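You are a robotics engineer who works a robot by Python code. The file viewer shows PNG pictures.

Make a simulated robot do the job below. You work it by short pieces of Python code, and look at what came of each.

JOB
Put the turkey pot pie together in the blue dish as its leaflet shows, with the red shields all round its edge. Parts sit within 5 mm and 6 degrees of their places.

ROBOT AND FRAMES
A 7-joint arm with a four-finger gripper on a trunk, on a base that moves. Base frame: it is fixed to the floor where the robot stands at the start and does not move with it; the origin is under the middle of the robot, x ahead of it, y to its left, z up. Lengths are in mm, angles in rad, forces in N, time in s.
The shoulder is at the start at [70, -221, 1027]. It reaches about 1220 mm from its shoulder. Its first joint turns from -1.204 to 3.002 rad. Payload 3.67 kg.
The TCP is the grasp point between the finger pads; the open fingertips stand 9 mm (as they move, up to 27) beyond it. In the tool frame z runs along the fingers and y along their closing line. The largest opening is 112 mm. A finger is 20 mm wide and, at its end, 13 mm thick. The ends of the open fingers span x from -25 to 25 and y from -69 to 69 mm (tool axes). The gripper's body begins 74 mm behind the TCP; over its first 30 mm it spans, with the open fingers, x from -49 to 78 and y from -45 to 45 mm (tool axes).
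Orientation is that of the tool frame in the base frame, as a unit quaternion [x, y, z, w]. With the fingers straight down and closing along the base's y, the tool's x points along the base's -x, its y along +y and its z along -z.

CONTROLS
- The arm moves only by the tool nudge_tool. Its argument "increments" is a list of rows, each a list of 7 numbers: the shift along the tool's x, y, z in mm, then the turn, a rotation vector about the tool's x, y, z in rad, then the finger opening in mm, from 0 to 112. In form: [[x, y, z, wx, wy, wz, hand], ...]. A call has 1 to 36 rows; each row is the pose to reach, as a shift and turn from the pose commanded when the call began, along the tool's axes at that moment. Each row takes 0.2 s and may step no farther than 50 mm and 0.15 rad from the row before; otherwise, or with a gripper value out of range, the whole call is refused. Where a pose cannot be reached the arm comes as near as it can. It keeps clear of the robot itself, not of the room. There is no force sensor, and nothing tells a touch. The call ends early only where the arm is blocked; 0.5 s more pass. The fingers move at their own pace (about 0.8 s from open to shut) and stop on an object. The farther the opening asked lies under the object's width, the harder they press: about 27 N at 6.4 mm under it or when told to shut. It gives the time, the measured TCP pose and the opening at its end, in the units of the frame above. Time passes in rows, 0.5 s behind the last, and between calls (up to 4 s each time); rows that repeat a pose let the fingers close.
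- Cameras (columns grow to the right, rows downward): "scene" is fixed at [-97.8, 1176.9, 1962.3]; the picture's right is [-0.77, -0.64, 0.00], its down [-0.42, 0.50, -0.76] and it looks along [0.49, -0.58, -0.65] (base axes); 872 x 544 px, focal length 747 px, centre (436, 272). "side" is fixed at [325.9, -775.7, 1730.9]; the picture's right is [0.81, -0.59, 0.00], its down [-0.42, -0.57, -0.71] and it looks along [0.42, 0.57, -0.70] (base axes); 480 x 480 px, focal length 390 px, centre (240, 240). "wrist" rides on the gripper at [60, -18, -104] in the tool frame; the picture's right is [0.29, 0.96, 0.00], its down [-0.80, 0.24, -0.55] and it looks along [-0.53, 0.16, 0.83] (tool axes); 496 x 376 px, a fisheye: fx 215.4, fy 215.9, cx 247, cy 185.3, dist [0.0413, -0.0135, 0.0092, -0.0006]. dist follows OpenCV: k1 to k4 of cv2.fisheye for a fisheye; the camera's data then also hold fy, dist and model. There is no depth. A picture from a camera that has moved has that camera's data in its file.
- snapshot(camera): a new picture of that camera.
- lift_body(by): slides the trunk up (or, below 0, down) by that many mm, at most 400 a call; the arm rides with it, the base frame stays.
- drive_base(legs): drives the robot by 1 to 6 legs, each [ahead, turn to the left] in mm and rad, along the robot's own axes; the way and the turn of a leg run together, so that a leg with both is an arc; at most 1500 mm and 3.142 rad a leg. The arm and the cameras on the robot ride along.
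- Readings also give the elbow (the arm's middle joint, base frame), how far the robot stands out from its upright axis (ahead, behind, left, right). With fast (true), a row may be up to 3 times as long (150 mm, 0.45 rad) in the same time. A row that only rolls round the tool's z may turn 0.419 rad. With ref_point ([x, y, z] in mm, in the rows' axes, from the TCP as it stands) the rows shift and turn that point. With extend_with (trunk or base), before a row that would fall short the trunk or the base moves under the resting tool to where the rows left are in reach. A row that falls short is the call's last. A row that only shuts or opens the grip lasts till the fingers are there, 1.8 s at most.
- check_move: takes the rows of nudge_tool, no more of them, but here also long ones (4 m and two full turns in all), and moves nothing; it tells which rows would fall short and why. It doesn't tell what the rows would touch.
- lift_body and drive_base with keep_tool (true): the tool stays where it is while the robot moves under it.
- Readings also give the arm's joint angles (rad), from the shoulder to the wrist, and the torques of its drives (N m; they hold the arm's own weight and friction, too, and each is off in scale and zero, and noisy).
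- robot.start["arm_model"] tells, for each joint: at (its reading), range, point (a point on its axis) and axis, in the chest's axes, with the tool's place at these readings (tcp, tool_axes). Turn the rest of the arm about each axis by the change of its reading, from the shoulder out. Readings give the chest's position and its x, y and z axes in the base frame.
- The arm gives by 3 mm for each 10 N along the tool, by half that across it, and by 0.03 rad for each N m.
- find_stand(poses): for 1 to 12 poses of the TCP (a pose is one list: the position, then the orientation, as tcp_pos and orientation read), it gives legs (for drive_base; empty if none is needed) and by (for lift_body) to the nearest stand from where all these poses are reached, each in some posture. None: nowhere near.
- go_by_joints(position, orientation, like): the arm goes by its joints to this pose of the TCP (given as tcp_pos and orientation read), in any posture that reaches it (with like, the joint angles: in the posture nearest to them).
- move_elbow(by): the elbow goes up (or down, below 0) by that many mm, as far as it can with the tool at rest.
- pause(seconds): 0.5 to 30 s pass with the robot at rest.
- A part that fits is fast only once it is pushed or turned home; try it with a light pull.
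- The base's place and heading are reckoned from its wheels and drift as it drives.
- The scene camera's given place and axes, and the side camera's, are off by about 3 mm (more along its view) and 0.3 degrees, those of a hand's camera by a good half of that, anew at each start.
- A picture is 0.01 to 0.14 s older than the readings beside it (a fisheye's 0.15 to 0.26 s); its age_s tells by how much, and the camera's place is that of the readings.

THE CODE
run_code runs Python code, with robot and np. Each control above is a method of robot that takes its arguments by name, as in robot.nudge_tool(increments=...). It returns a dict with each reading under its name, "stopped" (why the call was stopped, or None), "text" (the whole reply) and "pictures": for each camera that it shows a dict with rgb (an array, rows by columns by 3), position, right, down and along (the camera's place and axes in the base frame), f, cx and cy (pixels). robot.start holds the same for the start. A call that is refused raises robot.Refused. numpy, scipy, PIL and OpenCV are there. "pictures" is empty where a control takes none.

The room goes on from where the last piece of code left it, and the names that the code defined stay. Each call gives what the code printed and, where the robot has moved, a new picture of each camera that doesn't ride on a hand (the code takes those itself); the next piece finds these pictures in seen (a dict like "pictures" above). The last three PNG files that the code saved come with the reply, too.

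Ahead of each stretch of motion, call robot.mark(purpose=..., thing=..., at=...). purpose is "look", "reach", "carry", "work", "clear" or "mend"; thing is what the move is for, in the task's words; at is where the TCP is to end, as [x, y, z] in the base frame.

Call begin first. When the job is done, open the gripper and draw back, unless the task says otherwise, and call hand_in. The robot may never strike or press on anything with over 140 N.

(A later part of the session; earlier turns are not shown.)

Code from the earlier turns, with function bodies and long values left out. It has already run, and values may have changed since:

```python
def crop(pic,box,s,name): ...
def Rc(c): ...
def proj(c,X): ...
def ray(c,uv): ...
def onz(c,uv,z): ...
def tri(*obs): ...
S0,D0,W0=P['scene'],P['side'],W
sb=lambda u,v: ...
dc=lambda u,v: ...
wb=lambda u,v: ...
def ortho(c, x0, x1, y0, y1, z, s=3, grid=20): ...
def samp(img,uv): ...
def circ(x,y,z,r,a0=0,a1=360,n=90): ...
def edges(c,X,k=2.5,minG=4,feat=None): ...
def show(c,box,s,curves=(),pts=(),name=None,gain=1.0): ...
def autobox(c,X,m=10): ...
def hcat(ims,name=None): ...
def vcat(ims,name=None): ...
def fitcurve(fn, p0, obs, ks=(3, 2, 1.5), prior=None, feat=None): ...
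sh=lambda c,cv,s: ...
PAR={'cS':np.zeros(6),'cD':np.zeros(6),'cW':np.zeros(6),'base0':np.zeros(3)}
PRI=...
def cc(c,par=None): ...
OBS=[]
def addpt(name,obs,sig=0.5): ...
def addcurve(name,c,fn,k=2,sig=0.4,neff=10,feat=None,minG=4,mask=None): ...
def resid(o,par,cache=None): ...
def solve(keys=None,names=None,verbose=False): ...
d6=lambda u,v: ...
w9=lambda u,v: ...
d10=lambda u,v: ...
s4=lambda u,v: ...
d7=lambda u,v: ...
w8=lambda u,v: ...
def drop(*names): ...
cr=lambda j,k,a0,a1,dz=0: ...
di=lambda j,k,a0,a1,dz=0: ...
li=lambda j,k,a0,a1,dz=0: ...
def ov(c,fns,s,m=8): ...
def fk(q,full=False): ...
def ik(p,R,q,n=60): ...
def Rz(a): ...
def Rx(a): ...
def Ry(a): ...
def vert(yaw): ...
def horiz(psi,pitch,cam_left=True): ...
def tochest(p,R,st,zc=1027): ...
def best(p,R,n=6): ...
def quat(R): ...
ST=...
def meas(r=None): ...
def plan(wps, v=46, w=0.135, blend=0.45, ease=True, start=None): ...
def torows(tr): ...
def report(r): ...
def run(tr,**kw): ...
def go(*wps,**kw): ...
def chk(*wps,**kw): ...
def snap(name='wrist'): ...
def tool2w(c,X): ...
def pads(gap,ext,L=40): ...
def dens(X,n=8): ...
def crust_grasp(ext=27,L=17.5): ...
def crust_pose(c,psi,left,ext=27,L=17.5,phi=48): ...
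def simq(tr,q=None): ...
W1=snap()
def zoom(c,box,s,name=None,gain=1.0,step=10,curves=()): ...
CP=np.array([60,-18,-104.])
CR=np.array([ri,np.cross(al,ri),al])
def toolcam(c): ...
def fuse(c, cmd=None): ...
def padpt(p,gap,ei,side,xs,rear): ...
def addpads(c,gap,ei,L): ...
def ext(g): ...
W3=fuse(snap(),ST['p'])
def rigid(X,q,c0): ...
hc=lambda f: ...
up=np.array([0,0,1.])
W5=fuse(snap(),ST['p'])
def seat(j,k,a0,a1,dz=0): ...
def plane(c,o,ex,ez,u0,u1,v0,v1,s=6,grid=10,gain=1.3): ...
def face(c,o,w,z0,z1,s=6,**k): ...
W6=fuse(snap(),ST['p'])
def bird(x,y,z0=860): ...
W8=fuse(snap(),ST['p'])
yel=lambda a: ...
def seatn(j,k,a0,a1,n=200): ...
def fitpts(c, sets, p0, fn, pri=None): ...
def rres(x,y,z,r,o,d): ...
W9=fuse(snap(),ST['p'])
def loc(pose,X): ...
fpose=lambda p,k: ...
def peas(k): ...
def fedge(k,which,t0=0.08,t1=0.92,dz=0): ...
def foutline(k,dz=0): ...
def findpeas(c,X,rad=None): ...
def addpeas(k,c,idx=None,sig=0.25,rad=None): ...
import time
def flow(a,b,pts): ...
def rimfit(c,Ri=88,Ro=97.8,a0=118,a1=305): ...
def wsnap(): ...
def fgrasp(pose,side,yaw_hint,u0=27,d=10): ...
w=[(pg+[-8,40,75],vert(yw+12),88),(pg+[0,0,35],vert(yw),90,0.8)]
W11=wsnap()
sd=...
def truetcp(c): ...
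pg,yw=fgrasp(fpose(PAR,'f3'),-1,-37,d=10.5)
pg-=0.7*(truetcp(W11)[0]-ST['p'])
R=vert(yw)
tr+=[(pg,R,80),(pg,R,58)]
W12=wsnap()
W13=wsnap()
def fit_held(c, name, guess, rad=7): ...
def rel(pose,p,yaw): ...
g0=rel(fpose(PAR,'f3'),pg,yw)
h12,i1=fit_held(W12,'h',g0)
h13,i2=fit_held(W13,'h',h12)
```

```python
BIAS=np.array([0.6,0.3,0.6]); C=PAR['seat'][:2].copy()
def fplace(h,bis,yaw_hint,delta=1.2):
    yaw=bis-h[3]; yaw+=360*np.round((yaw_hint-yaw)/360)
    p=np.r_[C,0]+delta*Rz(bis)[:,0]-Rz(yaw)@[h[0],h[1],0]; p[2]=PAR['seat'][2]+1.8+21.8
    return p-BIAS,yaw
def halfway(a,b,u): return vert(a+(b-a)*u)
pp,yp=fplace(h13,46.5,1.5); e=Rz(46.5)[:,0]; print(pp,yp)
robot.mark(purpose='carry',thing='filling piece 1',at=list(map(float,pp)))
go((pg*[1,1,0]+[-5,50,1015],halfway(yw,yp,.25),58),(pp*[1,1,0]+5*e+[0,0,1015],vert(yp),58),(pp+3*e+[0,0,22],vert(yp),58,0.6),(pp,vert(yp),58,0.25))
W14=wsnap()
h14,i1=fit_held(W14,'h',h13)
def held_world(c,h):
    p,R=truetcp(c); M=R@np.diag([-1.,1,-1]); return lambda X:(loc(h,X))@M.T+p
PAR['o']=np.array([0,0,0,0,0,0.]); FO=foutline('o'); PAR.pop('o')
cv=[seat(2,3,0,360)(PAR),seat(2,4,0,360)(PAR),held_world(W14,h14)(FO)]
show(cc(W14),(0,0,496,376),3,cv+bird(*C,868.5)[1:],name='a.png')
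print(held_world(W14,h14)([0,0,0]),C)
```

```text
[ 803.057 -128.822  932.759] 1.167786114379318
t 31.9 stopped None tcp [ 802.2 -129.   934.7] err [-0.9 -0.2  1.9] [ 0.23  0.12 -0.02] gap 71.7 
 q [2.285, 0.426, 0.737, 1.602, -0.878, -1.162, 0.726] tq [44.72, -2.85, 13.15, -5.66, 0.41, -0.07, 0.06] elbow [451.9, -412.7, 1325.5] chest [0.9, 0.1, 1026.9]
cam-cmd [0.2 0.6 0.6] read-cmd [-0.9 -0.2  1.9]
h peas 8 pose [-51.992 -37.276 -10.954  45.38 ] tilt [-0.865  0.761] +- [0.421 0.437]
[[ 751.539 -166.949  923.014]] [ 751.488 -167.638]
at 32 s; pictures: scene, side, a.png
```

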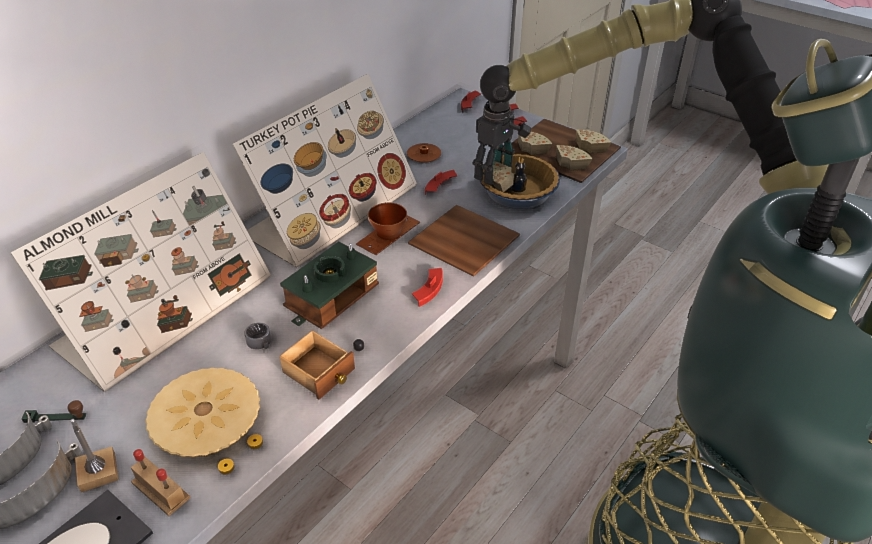

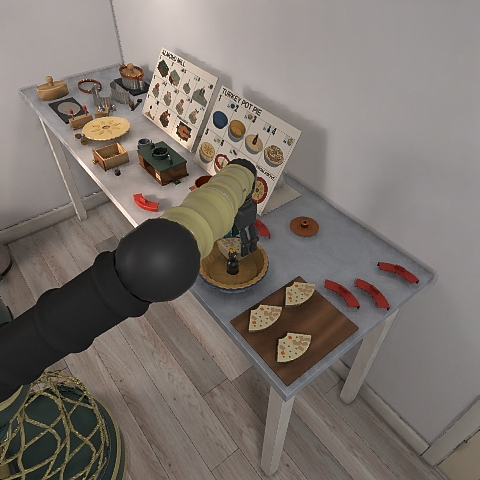

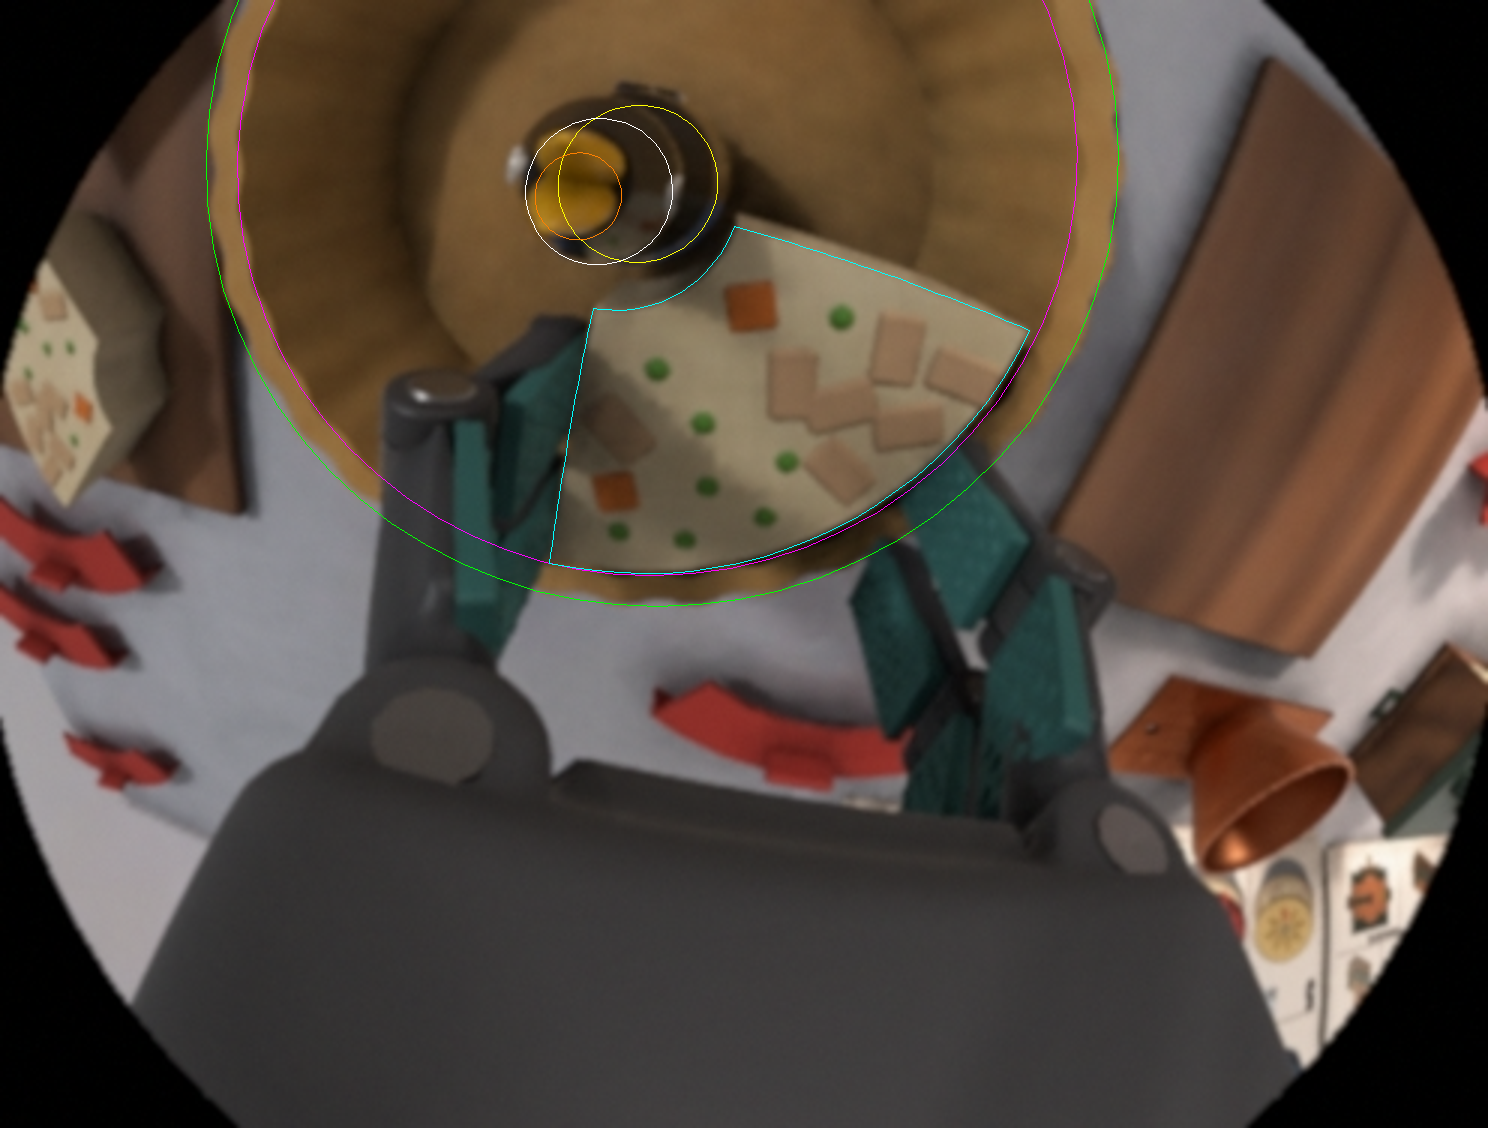

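```python
robot.mark(purpose='clear',thing='filling piece 1',at=list(map(float,pp+[0,0,62])))
tr=[(pp,vert(yp),88)]; tr+=plan([(pp+[0,0,62],vert(yp),90,0.8)],start=tr[-1]); run(tr)
W15=wsnap()
PAR['g0']=np.r_[C+1.2*e[:2],902,46.5,0,0]
def fit_placed(k,c,rad=7):
    uv=addpeas(k,c,rad=rad); solve([k],[k+'p']); uv=addpeas(k,c); return uv
def fit_rim(c,a0=0,a1=360,k=4,jit=True):
    m=lambda e:(e[:,1]>4)&(samp(c['rgb'],e)[:,0]>samp(c['rgb'],e)[:,2]+15)
    return addcurve('se_o',c,seatn(2,3,a0,a1),k,feat=yel,neff=25,mask=m,minG=10)
uv=fit_placed('g0',W15); e1=fit_rim(W15)
solve(['g0',W15['jit']],['g0p','se_o'])
print(PAR['g0'][:4]-np.r_[C,0,0],np.degrees(PAR['g0'][4:]),PAR[W15['jit']])
show(cc(W15),(80,0,400,260),4,[seat(2,3,0,360)(PAR),foutline('g0')]+bird(*C,868.5)[1:],pts=np.vstack([uv,e1]),name='a.png')
show(cc(W14),(155,10,265,110),10,bird(*C,868.5)[1:],name='b.png',gain=1.8)
```

```text
t 33.8 stopped None tcp [ 802.7 -129.4  994.8] err [-0.4 -0.6  0. ] [ 0.11  0.23 -0.02] gap 89.8 
 q [2.337, 0.431, 0.77, 1.562, -0.84, -1.258, 0.7] tq [45.94, -1.94, 13.0, -8.34, 0.04, -0.13, 0.04] elbow [437.8, -413.5, 1340.0] chest [0.1, -1.1, 1026.8]
cam-cmd [-1.2  1.6 -0.7] read-cmd [-0.4 -0.6  0. ]
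[  0.123   1.187 897.213  47.899] [ 1.641 -1.395] [-0.074  0.171 -1.308 -0.     0.     0.   ]
at 34 s; pictures: scene, side, a.png, b.png
```

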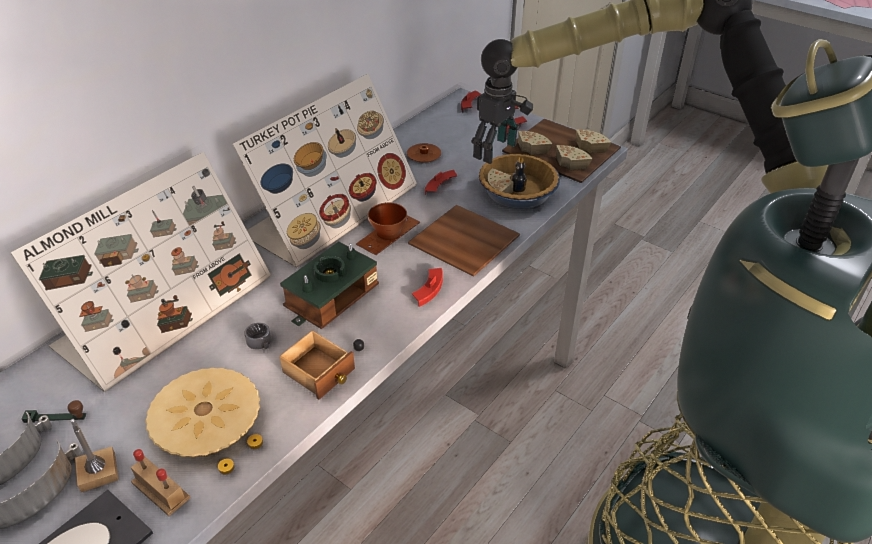

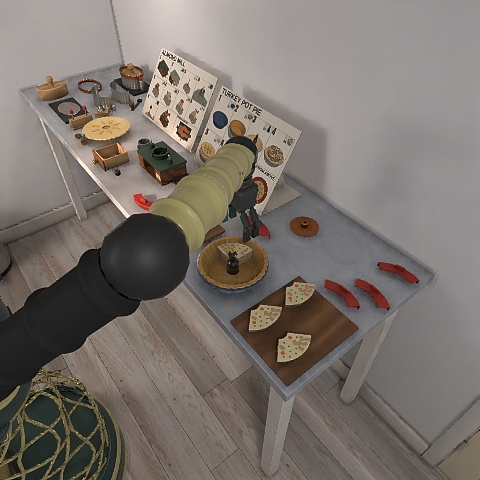

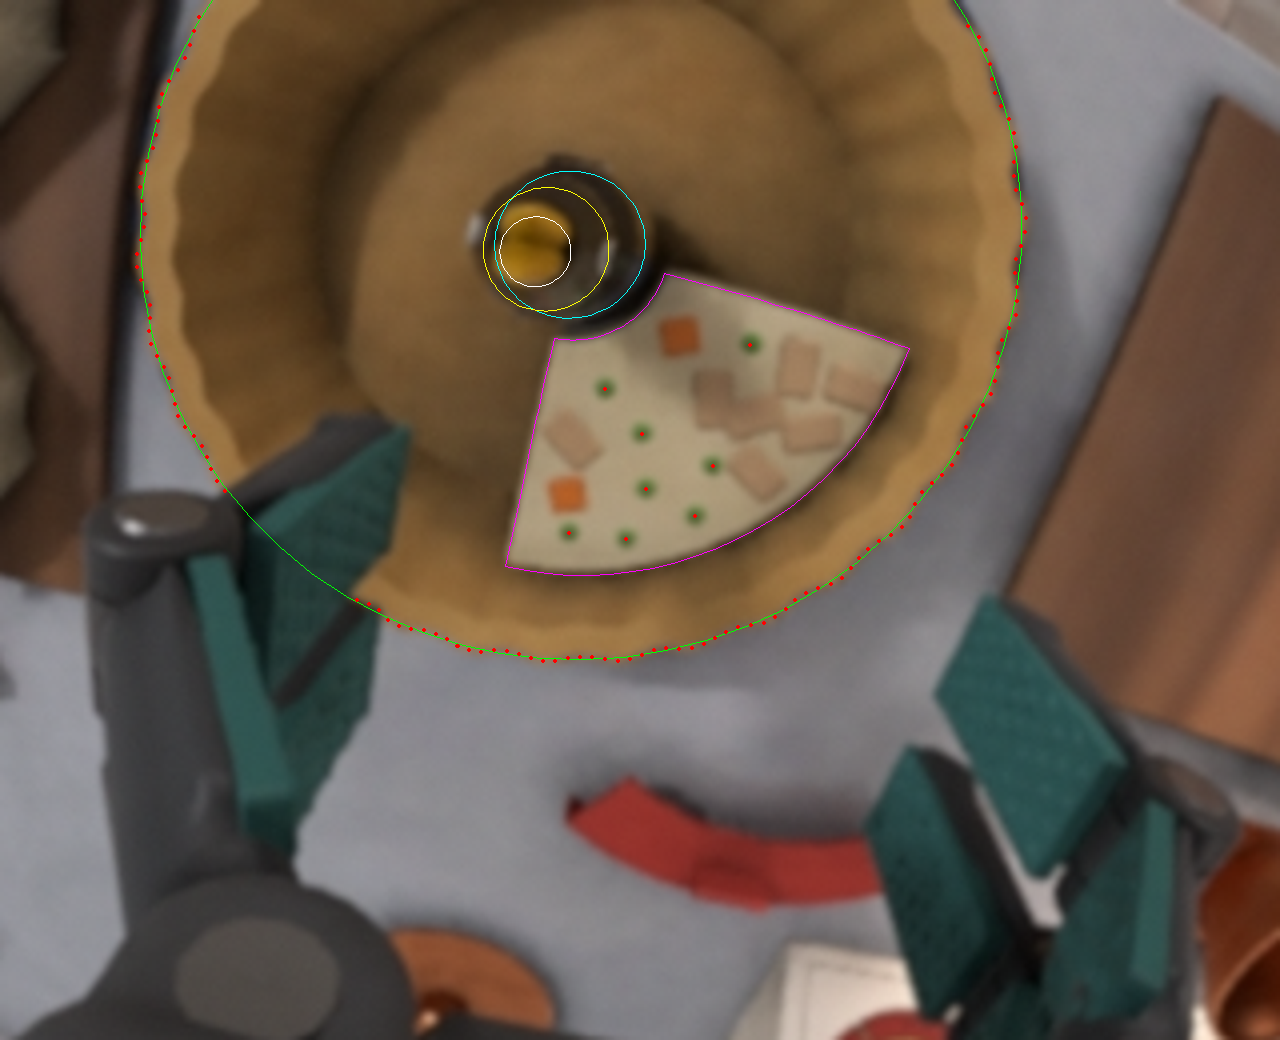

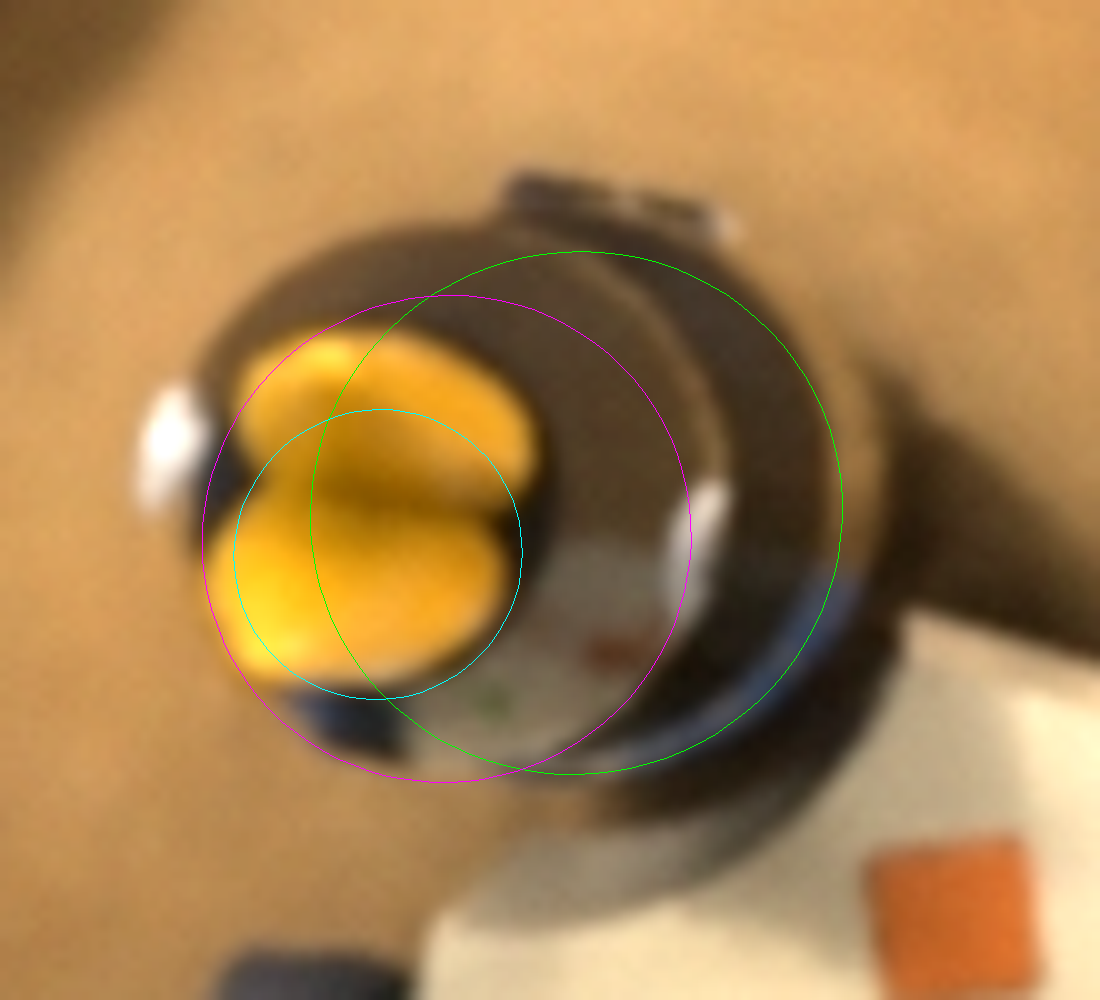

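```python
D15=snap('side'); S15=snap('scene')
PRI['g0']=(PAR['g0']*[1,1,1,1,0,0],np.array([9,9,9,9,.02,.02]))
for it in range(2):
    for e_ in 'o+-': addcurve('g0'+e_,W15,fedge('g0',e_),2,neff=8,sig=.3); addcurve('g0'+e_,S15,fedge('g0',e_),1.5,neff=4,sig=.4)
    addcurve('g0o',D15,fedge('g0','o',.4,.9),1.5,neff=4,sig=.4); addcurve('g0+',D15,fedge('g0','+'),1.5,neff=4,sig=.4)
    sd=solve(['g0',W15['jit']],['g0p','se_o','g0o','g0+','g0-'])
print(PAR['g0'][:4]-np.r_[C,0,0],np.degrees(PAR['g0'][4:]),sd['g0'],PAR[W15['jit']])
cv=[seat(2,3,0,360)(PAR),foutline('g0'),foutline('g0',-33.5)]
hcat([show(cc(S15),(472,145,567,215),9,cv),show(cc(D15),(190,228,275,298),9,cv)],'a.png')
pg,yw=fgrasp(fpose(PAR,'f2'),+1,-44,d=10.5); pg-=BIAS; print(pg,yw)
w=[(np.r_[(pp[:2]*2+pg[:2])/3,1005],halfway(yp,yw,.35),90),(pg+[6,25,70],vert(yw),90),(pg+[0,0,30],vert(yw),90,0.8)]
robot.mark(purpose='reach',thing='filling piece 2',at=list(map(float,pg)))
go(*w)
W16=wsnap()
for it in range(2):
    for k in ('f2','f1','f0'): addpeas(k,W16)
    for e_ in 'oi+-': addcurve('f2'+e_,W16,fedge('f2',e_),2,neff=8,sig=.3)
    sd=solve(['f0','f1','f2','fs','fz','peas',W16['jit']],[k+e_ for k in ('f0','f1','f2','f3') for e_ in 'poi+-'])
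for k in [W16['jit'],'fs','fz','f0','f1','f2']: print(k,PAR[k],sd[k])
show(cc(W16),(0,0,496,376),3,[foutline(k) for k in ('f0','f1','f2')],name='b.png')
```

```text
[ -0.395   1.062 901.553  47.753] [-1.34   1.145] [0.242 0.215 0.713 0.192 0.01  0.009] [-0.234  0.215 -1.612 -0.    -0.    -0.001]
[ 723.251 -477.671  908.927] -43.57735955002572
t 36.3 stopped None tcp [ 722.5 -477.9  938.2] err [-0.8 -0.2 -0.7] [0.15 0.06 0.14] gap 89.8 
 q [2.595, 0.85, 0.337, 1.705, -0.979, -1.211, 1.103] tq [35.36, -21.91, 13.97, -5.77, -0.04, -0.09, 0.16] elbow [281.1, -603.6, 1310.9] chest [0.0, -1.2, 1027.0]
cam-cmd [-0.7  0.3  0.2] read-cmd [-0.8 -0.2 -0.7]
j16 [-0.436  0.783  0.673  0.001 -0.001 -0.002] [0.24  0.246 0.199 0.001 0.001 0.001]
fs [21.117 78.873  0.816] [0.06  0.076 0.042]
fz [897.538   0.664] [0.098 0.105]
f0 [ 831.261 -305.984  -88.17 ] [0.119 0.075 0.111]
f1 [ 708.966 -309.351  -88.159] [0.266 0.163 0.226]
f2 [ 712.109 -414.719  -88.307] [0.171 0.124 0.118]
at 36 s; pictures: scene, side, a.png, b.png
```

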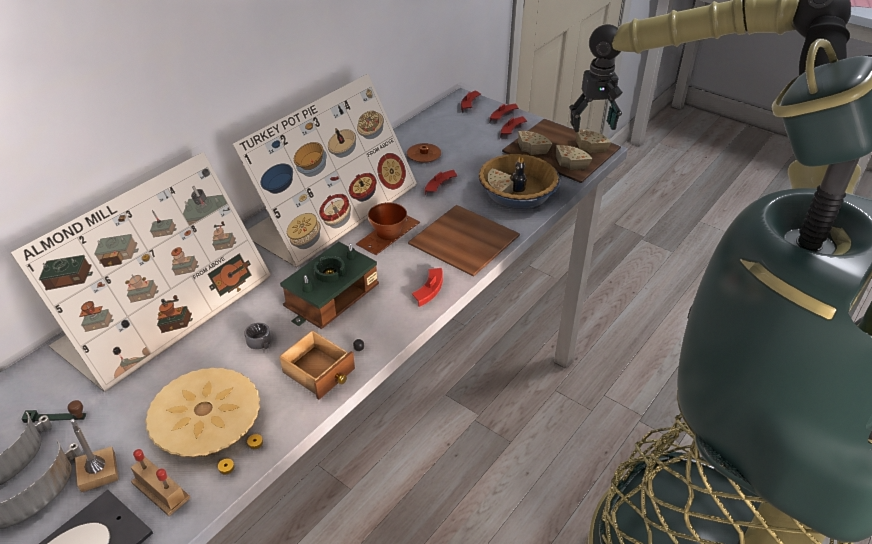

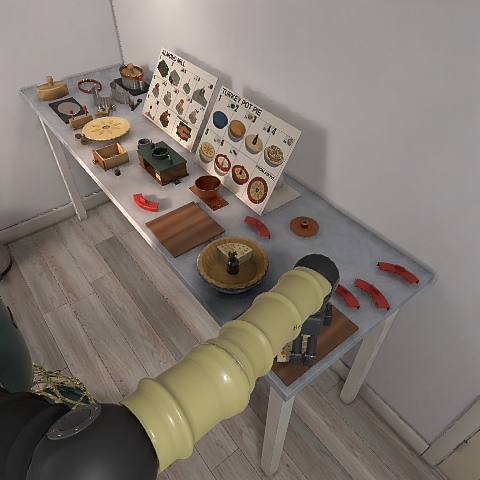

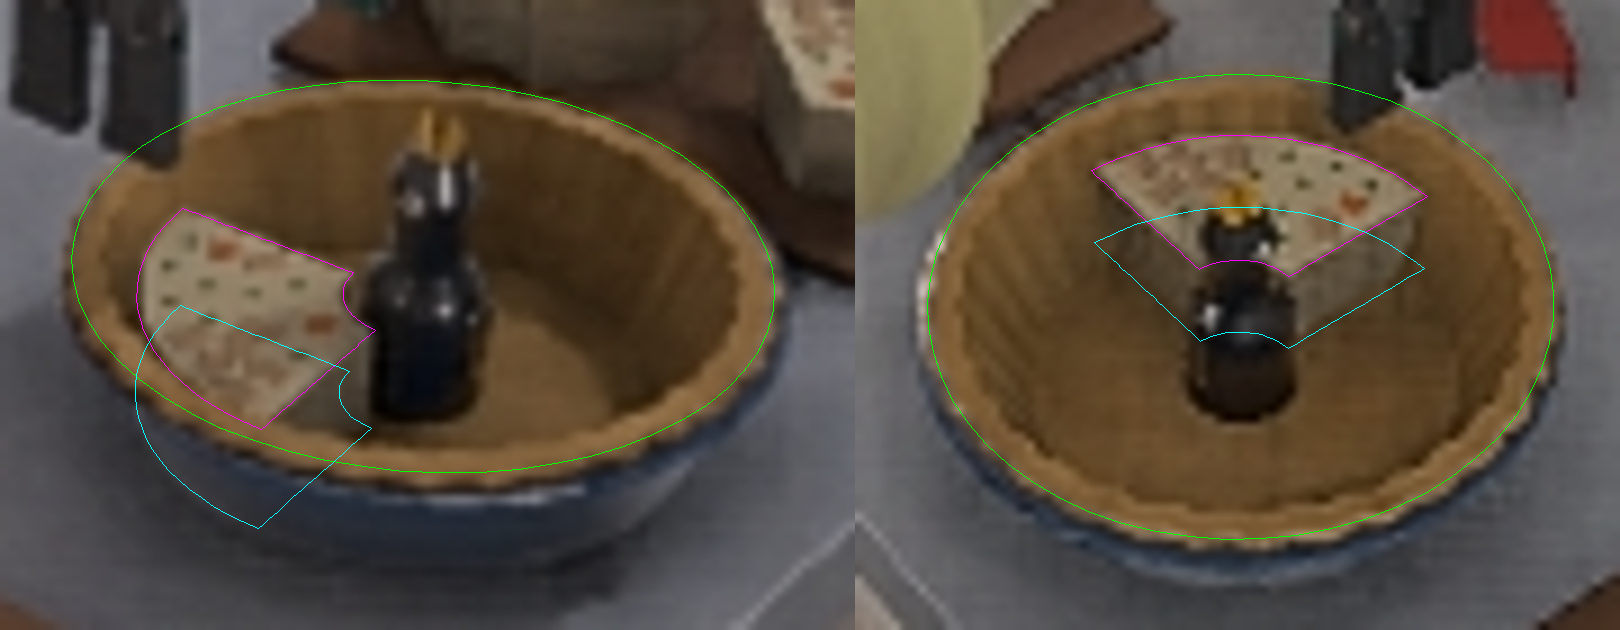

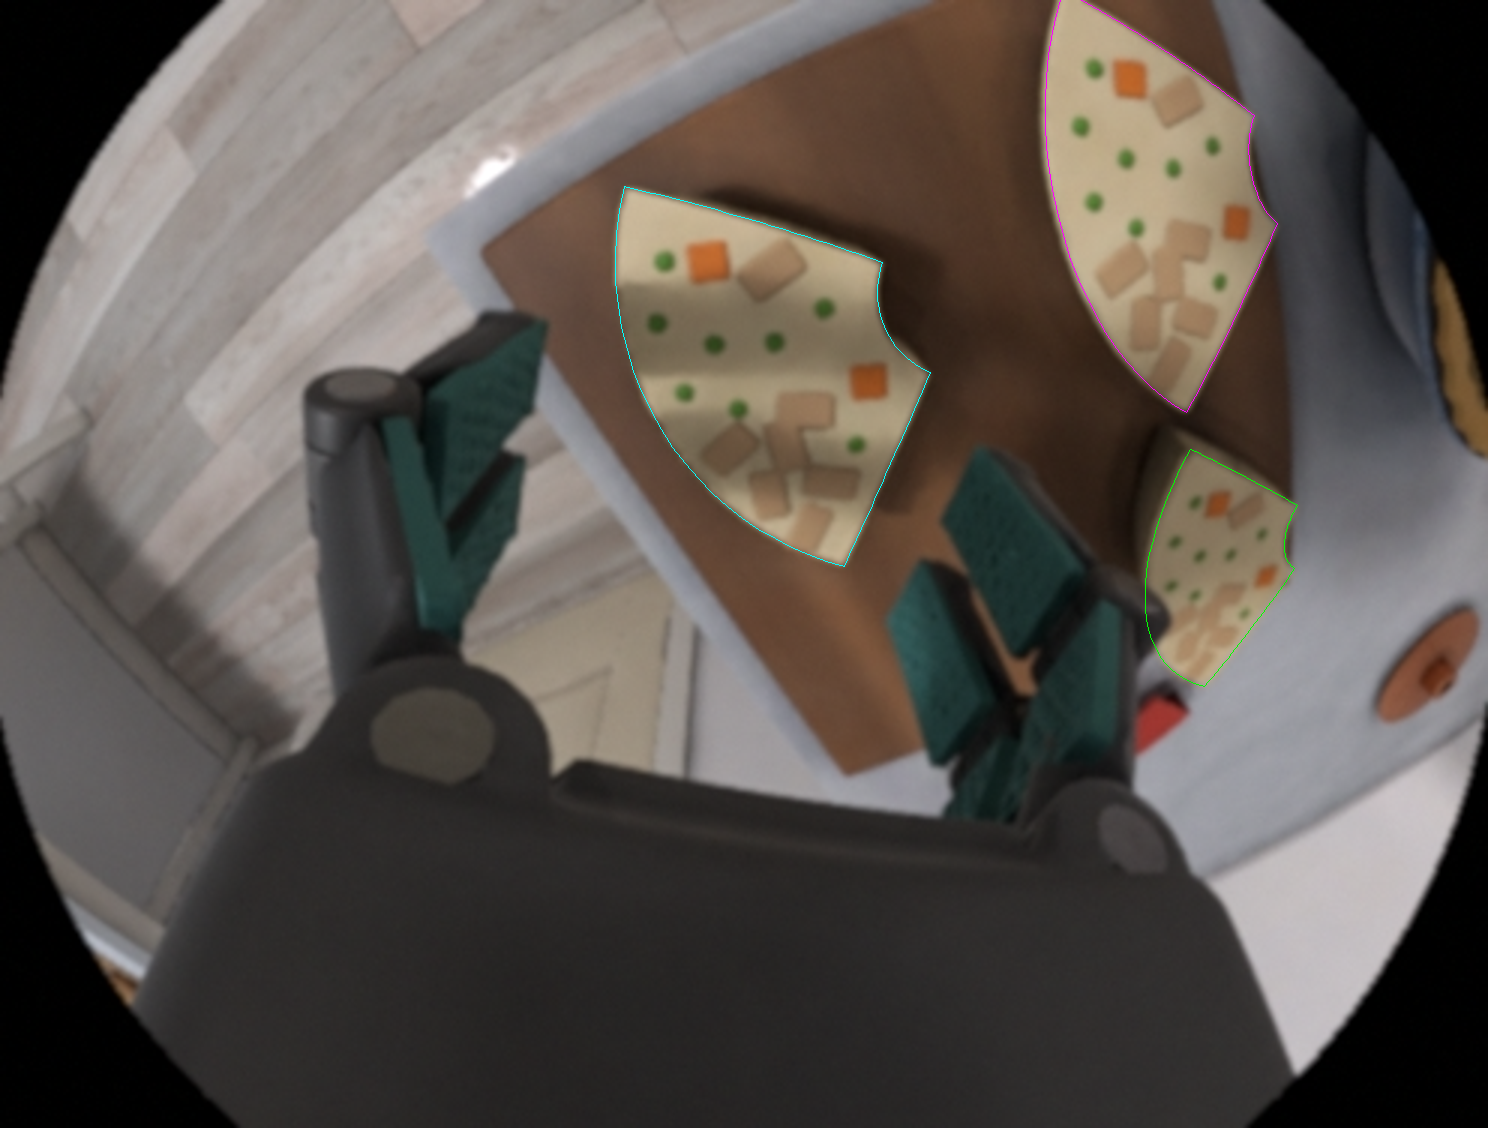

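```python
BIAS=np.array([0.3,0.3,0.4])
def pick_fill(k,side,hint,label,c):
    pg,yw=fgrasp(fpose(PAR,k),side,hint,d=10.3); off=truetcp(c)[0]-ST['p']; pg-=0.6*off+0.4*BIAS
    robot.mark(purpose='reach',thing=label,at=list(map(float,pg)))
    R=vert(yw); tr=plan([(pg,R,88,0.35)]); tr+=[(pg,R,80),(pg,R,58)]; r=run(tr)
    Wc=wsnap(); h,im=fit_held(Wc,'h',rel(fpose(PAR,k),pg,yw))
    assert 68<r['finger_gap']<75 and np.abs(h[4:]).max()<0.06
    return pg,yw,h,im
def carry_fill(pg,yw,h,bis,hint,label,delta=1.3,via=None):
    pp,yp=fplace(h,bis,hint,delta); pp[2]-=0.7; e=Rz(bis)[:,0]; print(pp,yp)
    robot.mark(purpose='carry',thing=label,at=list(map(float,pp)))
    w=[(pg+[0,0,45],vert(yw),58,0.6),(np.r_[pg[:2]*.8+pp[:2]*.2,1013],halfway(yw,yp,.2),58)]+(via or [])+[(pp*[1,1,0]+6*e+[0,0,1013],vert(yp),58),(pp+4*e+[0,0,22],vert(yp),58,0.6),(pp+1.5*e+[0,0,8],vert(yp),58,0.25),(pp,vert(yp),58,0.2)]
    go(*w); Wc=wsnap(); h2,im=fit_held(Wc,'h',h)
    return pp,yp,h2,Wc
def check_fill(Wc,h,placed):
    for k in placed: addpeas(k,Wc)
    e1=fit_rim(Wc,k=5); solve([Wc['jit']],[k+'p' for k in placed]+['se_o'])
    f=held_world(Wc,h); o=f([0,0,0])[0]; d=f([1,0,0])[0]-o
    print('origin-C',o-np.r_[C,0],'bisector',np.degrees(np.arctan2(d[1],d[0])),'jit',PAR[Wc['jit']],'tips z',truetcp(Wc)[0][2]-21.8)
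    show(cc(Wc),(60,0,420,280),4,[seat(2,3,0,360)(PAR),f(FO)]+[foutline(k) for k in placed],pts=e1,name='a.png',gain=1.2)
pg,yw,h,im=pick_fill('f2',+1,-44,'filling piece 2',W16)
pp,yp,h2,W17=carry_fill(pg,yw,h,-42.5,2,'filling piece 2')
check_fill(W17,h2,['g0'])
```

```text
t 38.3 stopped None tcp [ 725.  -477.5  909.2] err [ 1.2 -0.4 -0.5] [-0.08 -0.21 -0.13] gap 71.4 
 q [2.564, 0.852, 0.328, 1.719, -1.0, -1.164, 1.115] tq [36.24, -22.26, 14.71, -5.73, 0.1, -0.01, 0.02] elbow [293.8, -606.9, 1301.5] chest [0.1, -1.4, 1026.7]
cam-cmd [0.7 0.3 0.5] read-cmd [ 1.2 -0.4 -0.5]
h peas 8 pose [-52.108  36.923 -10.993 -45.029] tilt [0.989 1.106] +- [0.385 0.379]
[ 805.833 -203.405  932.259] 2.528657502888393
t 41.6 stopped None tcp [ 804.9 -203.3  934.2] err [-0.9  0.1  1.9] [-0.22 -0.23  0.22] gap 71.4 
 q [2.309, 0.517, 0.688, 1.611, -0.911, -1.178, 0.62] tq [43.86, -5.06, 11.62, -6.28, 0.42, -0.35, 0.07] elbow [431.6, -459.6, 1318.0] chest [0.0, -0.9, 1027.3]
cam-cmd [1.2 1.  1.9] read-cmd [-0.9  0.1  1.9]
h peas 8 pose [-52.07   36.937 -11.425 -44.993] tilt [0.34  1.127] +- [0.376 0.413]
origin-C [  1.161  -0.691 922.753] bisector -42.25405824687569 jit [ 0.052  0.567 -0.02  -0.     0.    -0.001] tips z 912.6985411125582
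at 42 s; pictures: scene, side, a.png
```

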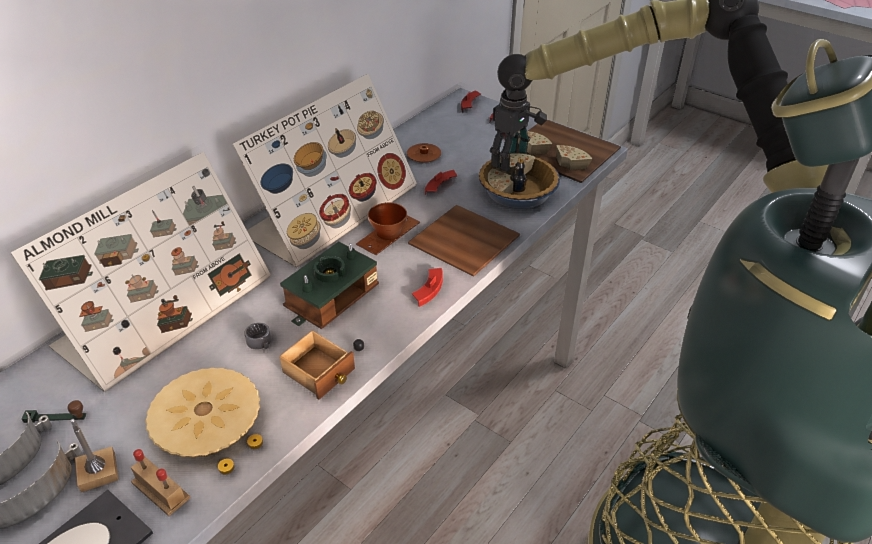

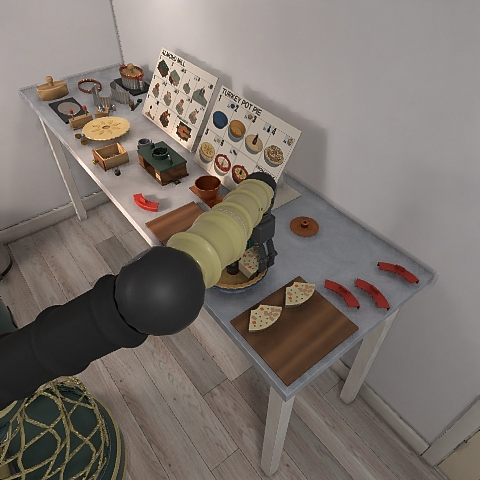

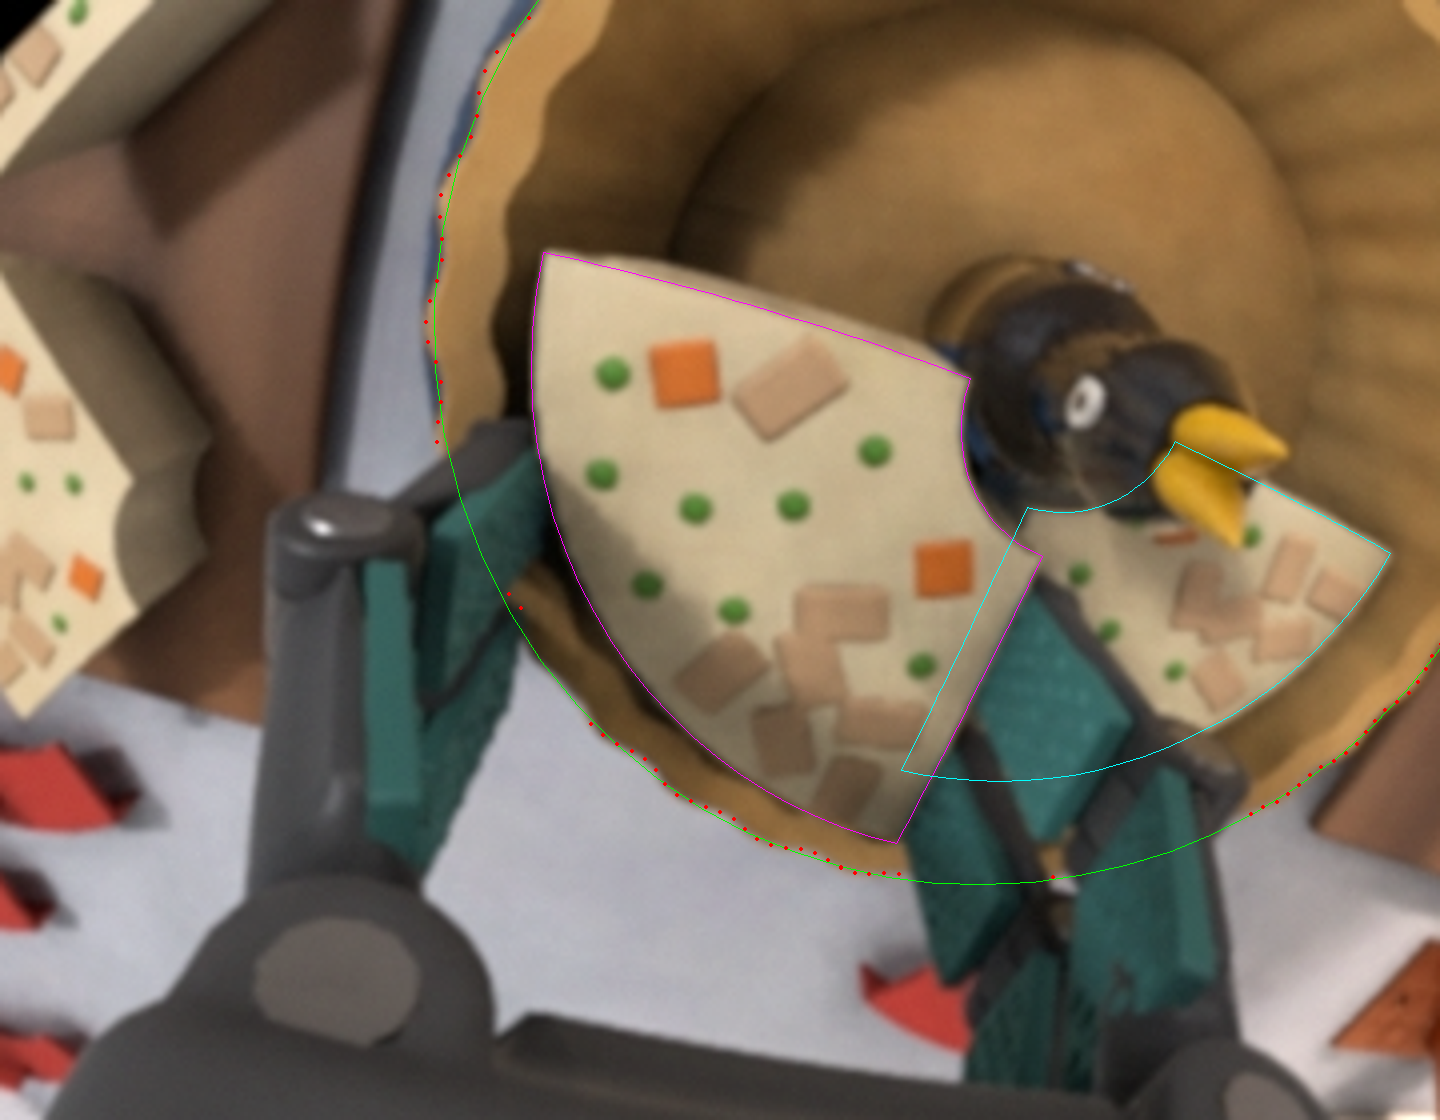

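```python
def release_fill(pp,yp,k,bis,label,placed,rise=62):
    robot.mark(purpose='clear',thing=label,at=list(map(float,pp+[0,0,rise])))
    tr=[(pp,vert(yp),88)]; tr+=plan([(pp+[0,0,rise],vert(yp),90,0.8)],start=tr[-1]); run(tr)
    Wc=wsnap(); PAR[k]=np.r_[C+1.2*Rz(bis)[:2,0],900.3,bis,0,0]; PRI[k]=(PAR[k].copy(),np.array([9,9,9,9,.02,.02]))
    uv=fit_placed(k,Wc); e1=fit_rim(Wc)
    for kk in placed: addpeas(kk,Wc)
    for it in range(2):
        for e_ in 'o+-': addcurve(k+e_,Wc,fedge(k,e_),1.5,neff=6,sig=.4)
        sd=solve([k,Wc['jit']],[k+x for x in 'po+-']+['se_o']+[kk+'p' for kk in placed])
    print(k,PAR[k][:4]-np.r_[C,0,0],np.degrees(PAR[k][4:]),'mid z',loc(PAR[k],[50,0,0])[0,2],PAR[Wc['jit']])
    show(cc(Wc),(60,0,420,280),4,[seat(2,3,0,360)(PAR)]+[foutline(kk) for kk in [k]+placed],pts=uv,name='a.png',gain=1.2)
    return Wc
W18=release_fill(pp,yp,'g1',-42.5,'filling piece 2',['g0'])
```

```text
t 43.5 stopped None tcp [ 805.5 -202.6  995.1] err [-0.3  0.8  0.8] [ 0.01 -0.23 -0.01] gap 89.6 
 q [2.363, 0.518, 0.714, 1.573, -0.867, -1.264, 0.597] tq [45.05, -5.11, 13.49, -7.32, 0.04, -0.23, 0.16] elbow [415.5, -459.3, 1337.6] chest [0.2, -0.3, 1027.8]
cam-cmd [0.4 1.3 0.5] read-cmd [-0.3  0.8  0.8]
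g1 [  0.488  -1.949 900.888 -43.719] [0.407 0.764] mid z 900.1600496696019 [-0.223 -0.247 -0.217 -0.001  0.    -0.003]
at 43 s; pictures: scene, side, a.png
```

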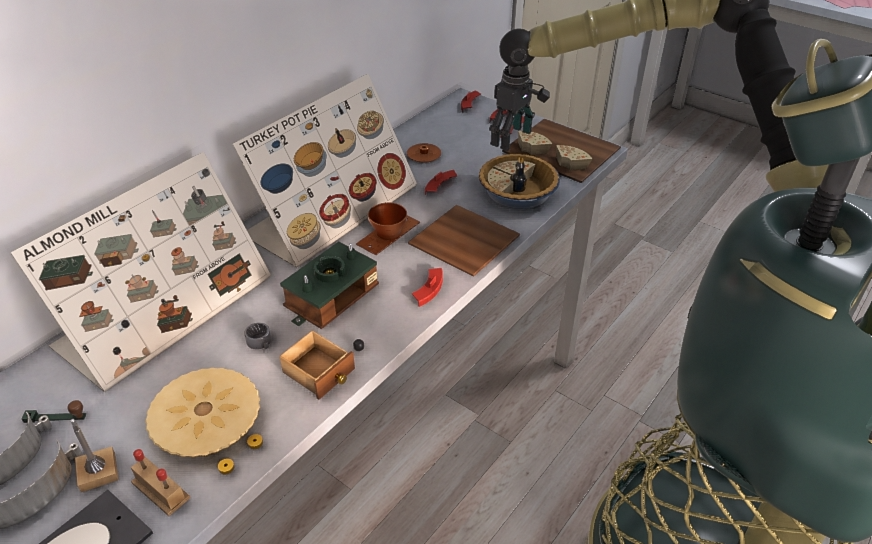

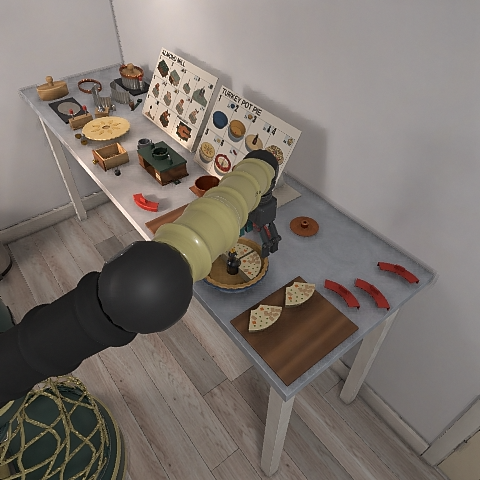

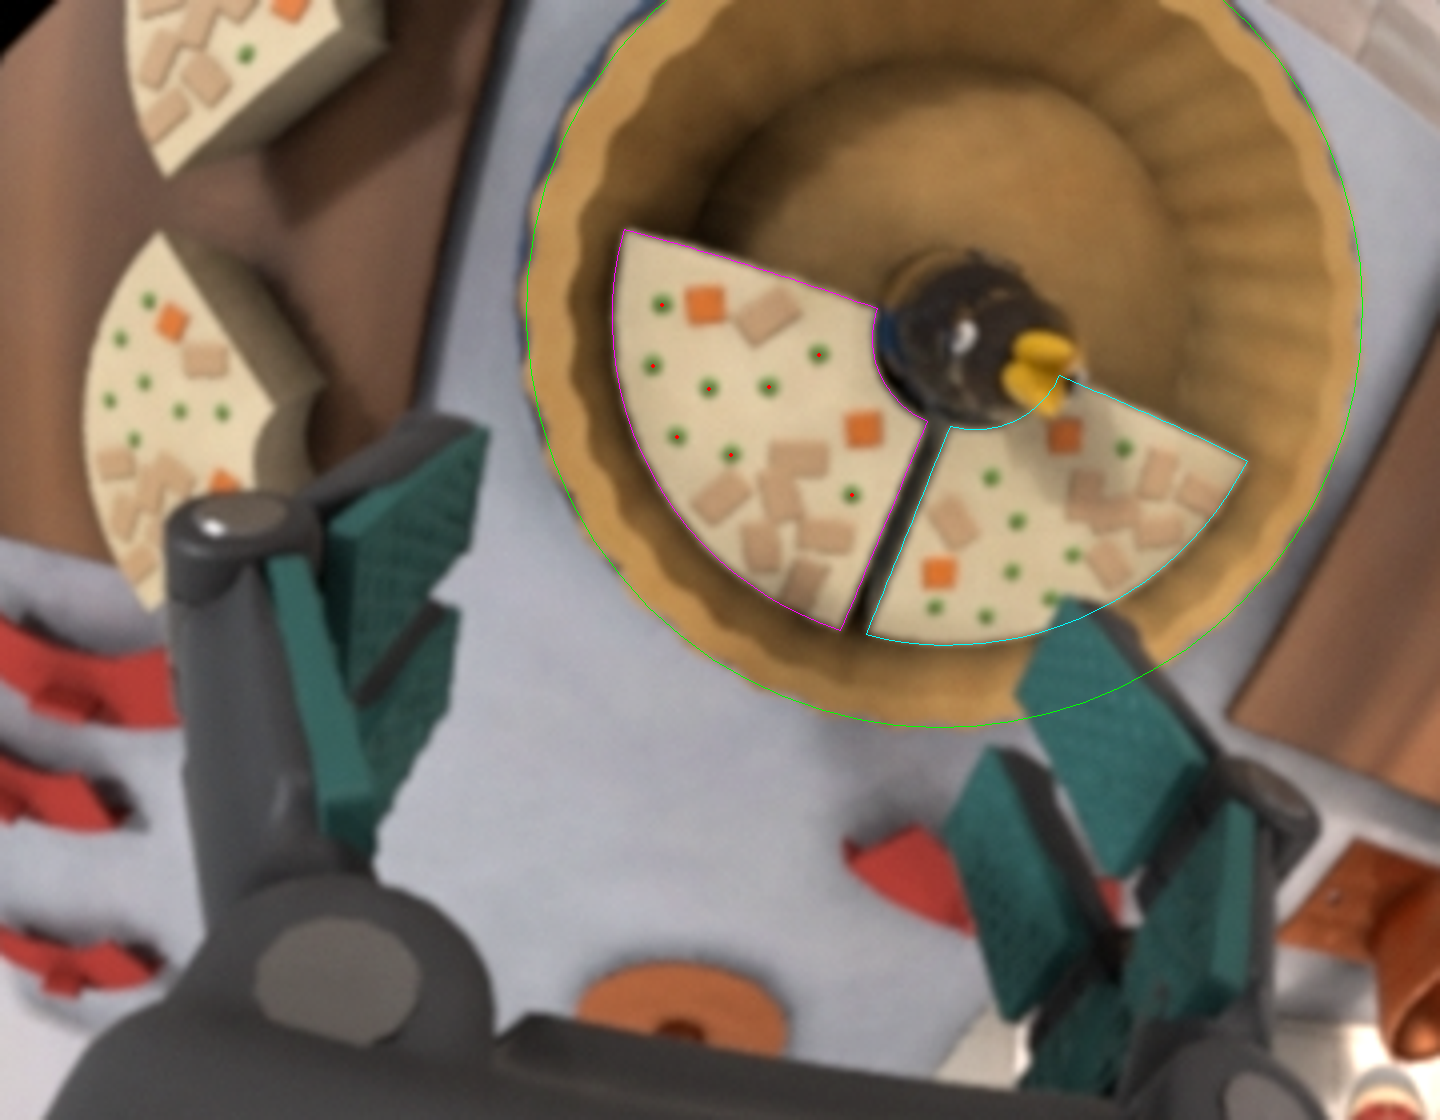

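```python
def approach_fill(k,side,hint,label,others):
    p0=ST['p'].copy(); y0=np.degrees(np.arctan2(-ST['R'][1,0],-ST['R'][0,0]))
    pg,yw=fgrasp(fpose(PAR,k),side,hint,d=10.5); pg-=BIAS; d=(p0-pg)*[1,1,0]; d/=np.linalg.norm(d)
    w=[(np.r_[(p0[:2]*3+pg[:2]*2)/5,max(p0[2],1000)],halfway(y0,yw,.45),90),(pg+22*d+[0,0,68],vert(yw),90),(pg+[0,0,30],vert(yw),90,0.8)]
    robot.mark(purpose='reach',thing=label,at=list(map(float,pg))); go(*w)
    Wc=wsnap()
    for it in range(2):
        for kk in [k]+others: addpeas(kk,Wc)
        for e_ in 'oi+-': addcurve(k+e_,Wc,fedge(k,e_),2,neff=8,sig=.3)
        sd=solve([k,'fs','fz','peas',Wc['jit']]+others,[kk+e_ for kk in ('f0','f1','f2','f3') for e_ in 'poi+-'])
    print(PAR[k],PAR[Wc['jit']],PAR['fs'])
    show(cc(Wc),(60,0,420,280),3,[foutline(kk) for kk in [k]+others],name='b.png'); return Wc
W19=approach_fill('f1',-1,47,'filling piece 3',['f0'])
```

```text
t 45.5 stopped None tcp [ 700.7 -372.3  938. ] err [ 0.1  0.7 -1.1] [ 0.15 -0.06  0.19] gap 89.6 
 q [2.443, 0.935, 0.677, 1.85, -1.141, -1.328, -0.183] tq [35.74, -17.51, 16.17, -3.76, 0.17, -0.24, 0.09] elbow [301.5, -627.3, 1258.0] chest [0.1, -0.2, 1025.4]
cam-cmd [ 0.6  1.1 -1.4] read-cmd [ 0.1  0.7 -1.1]
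[ 708.883 -309.358  -88.067] [-0.707 -0.829  0.225 -0.001  0.    -0.   ] [21.105 78.939  0.81 ]
at 45 s; pictures: scene, side, b.png
```

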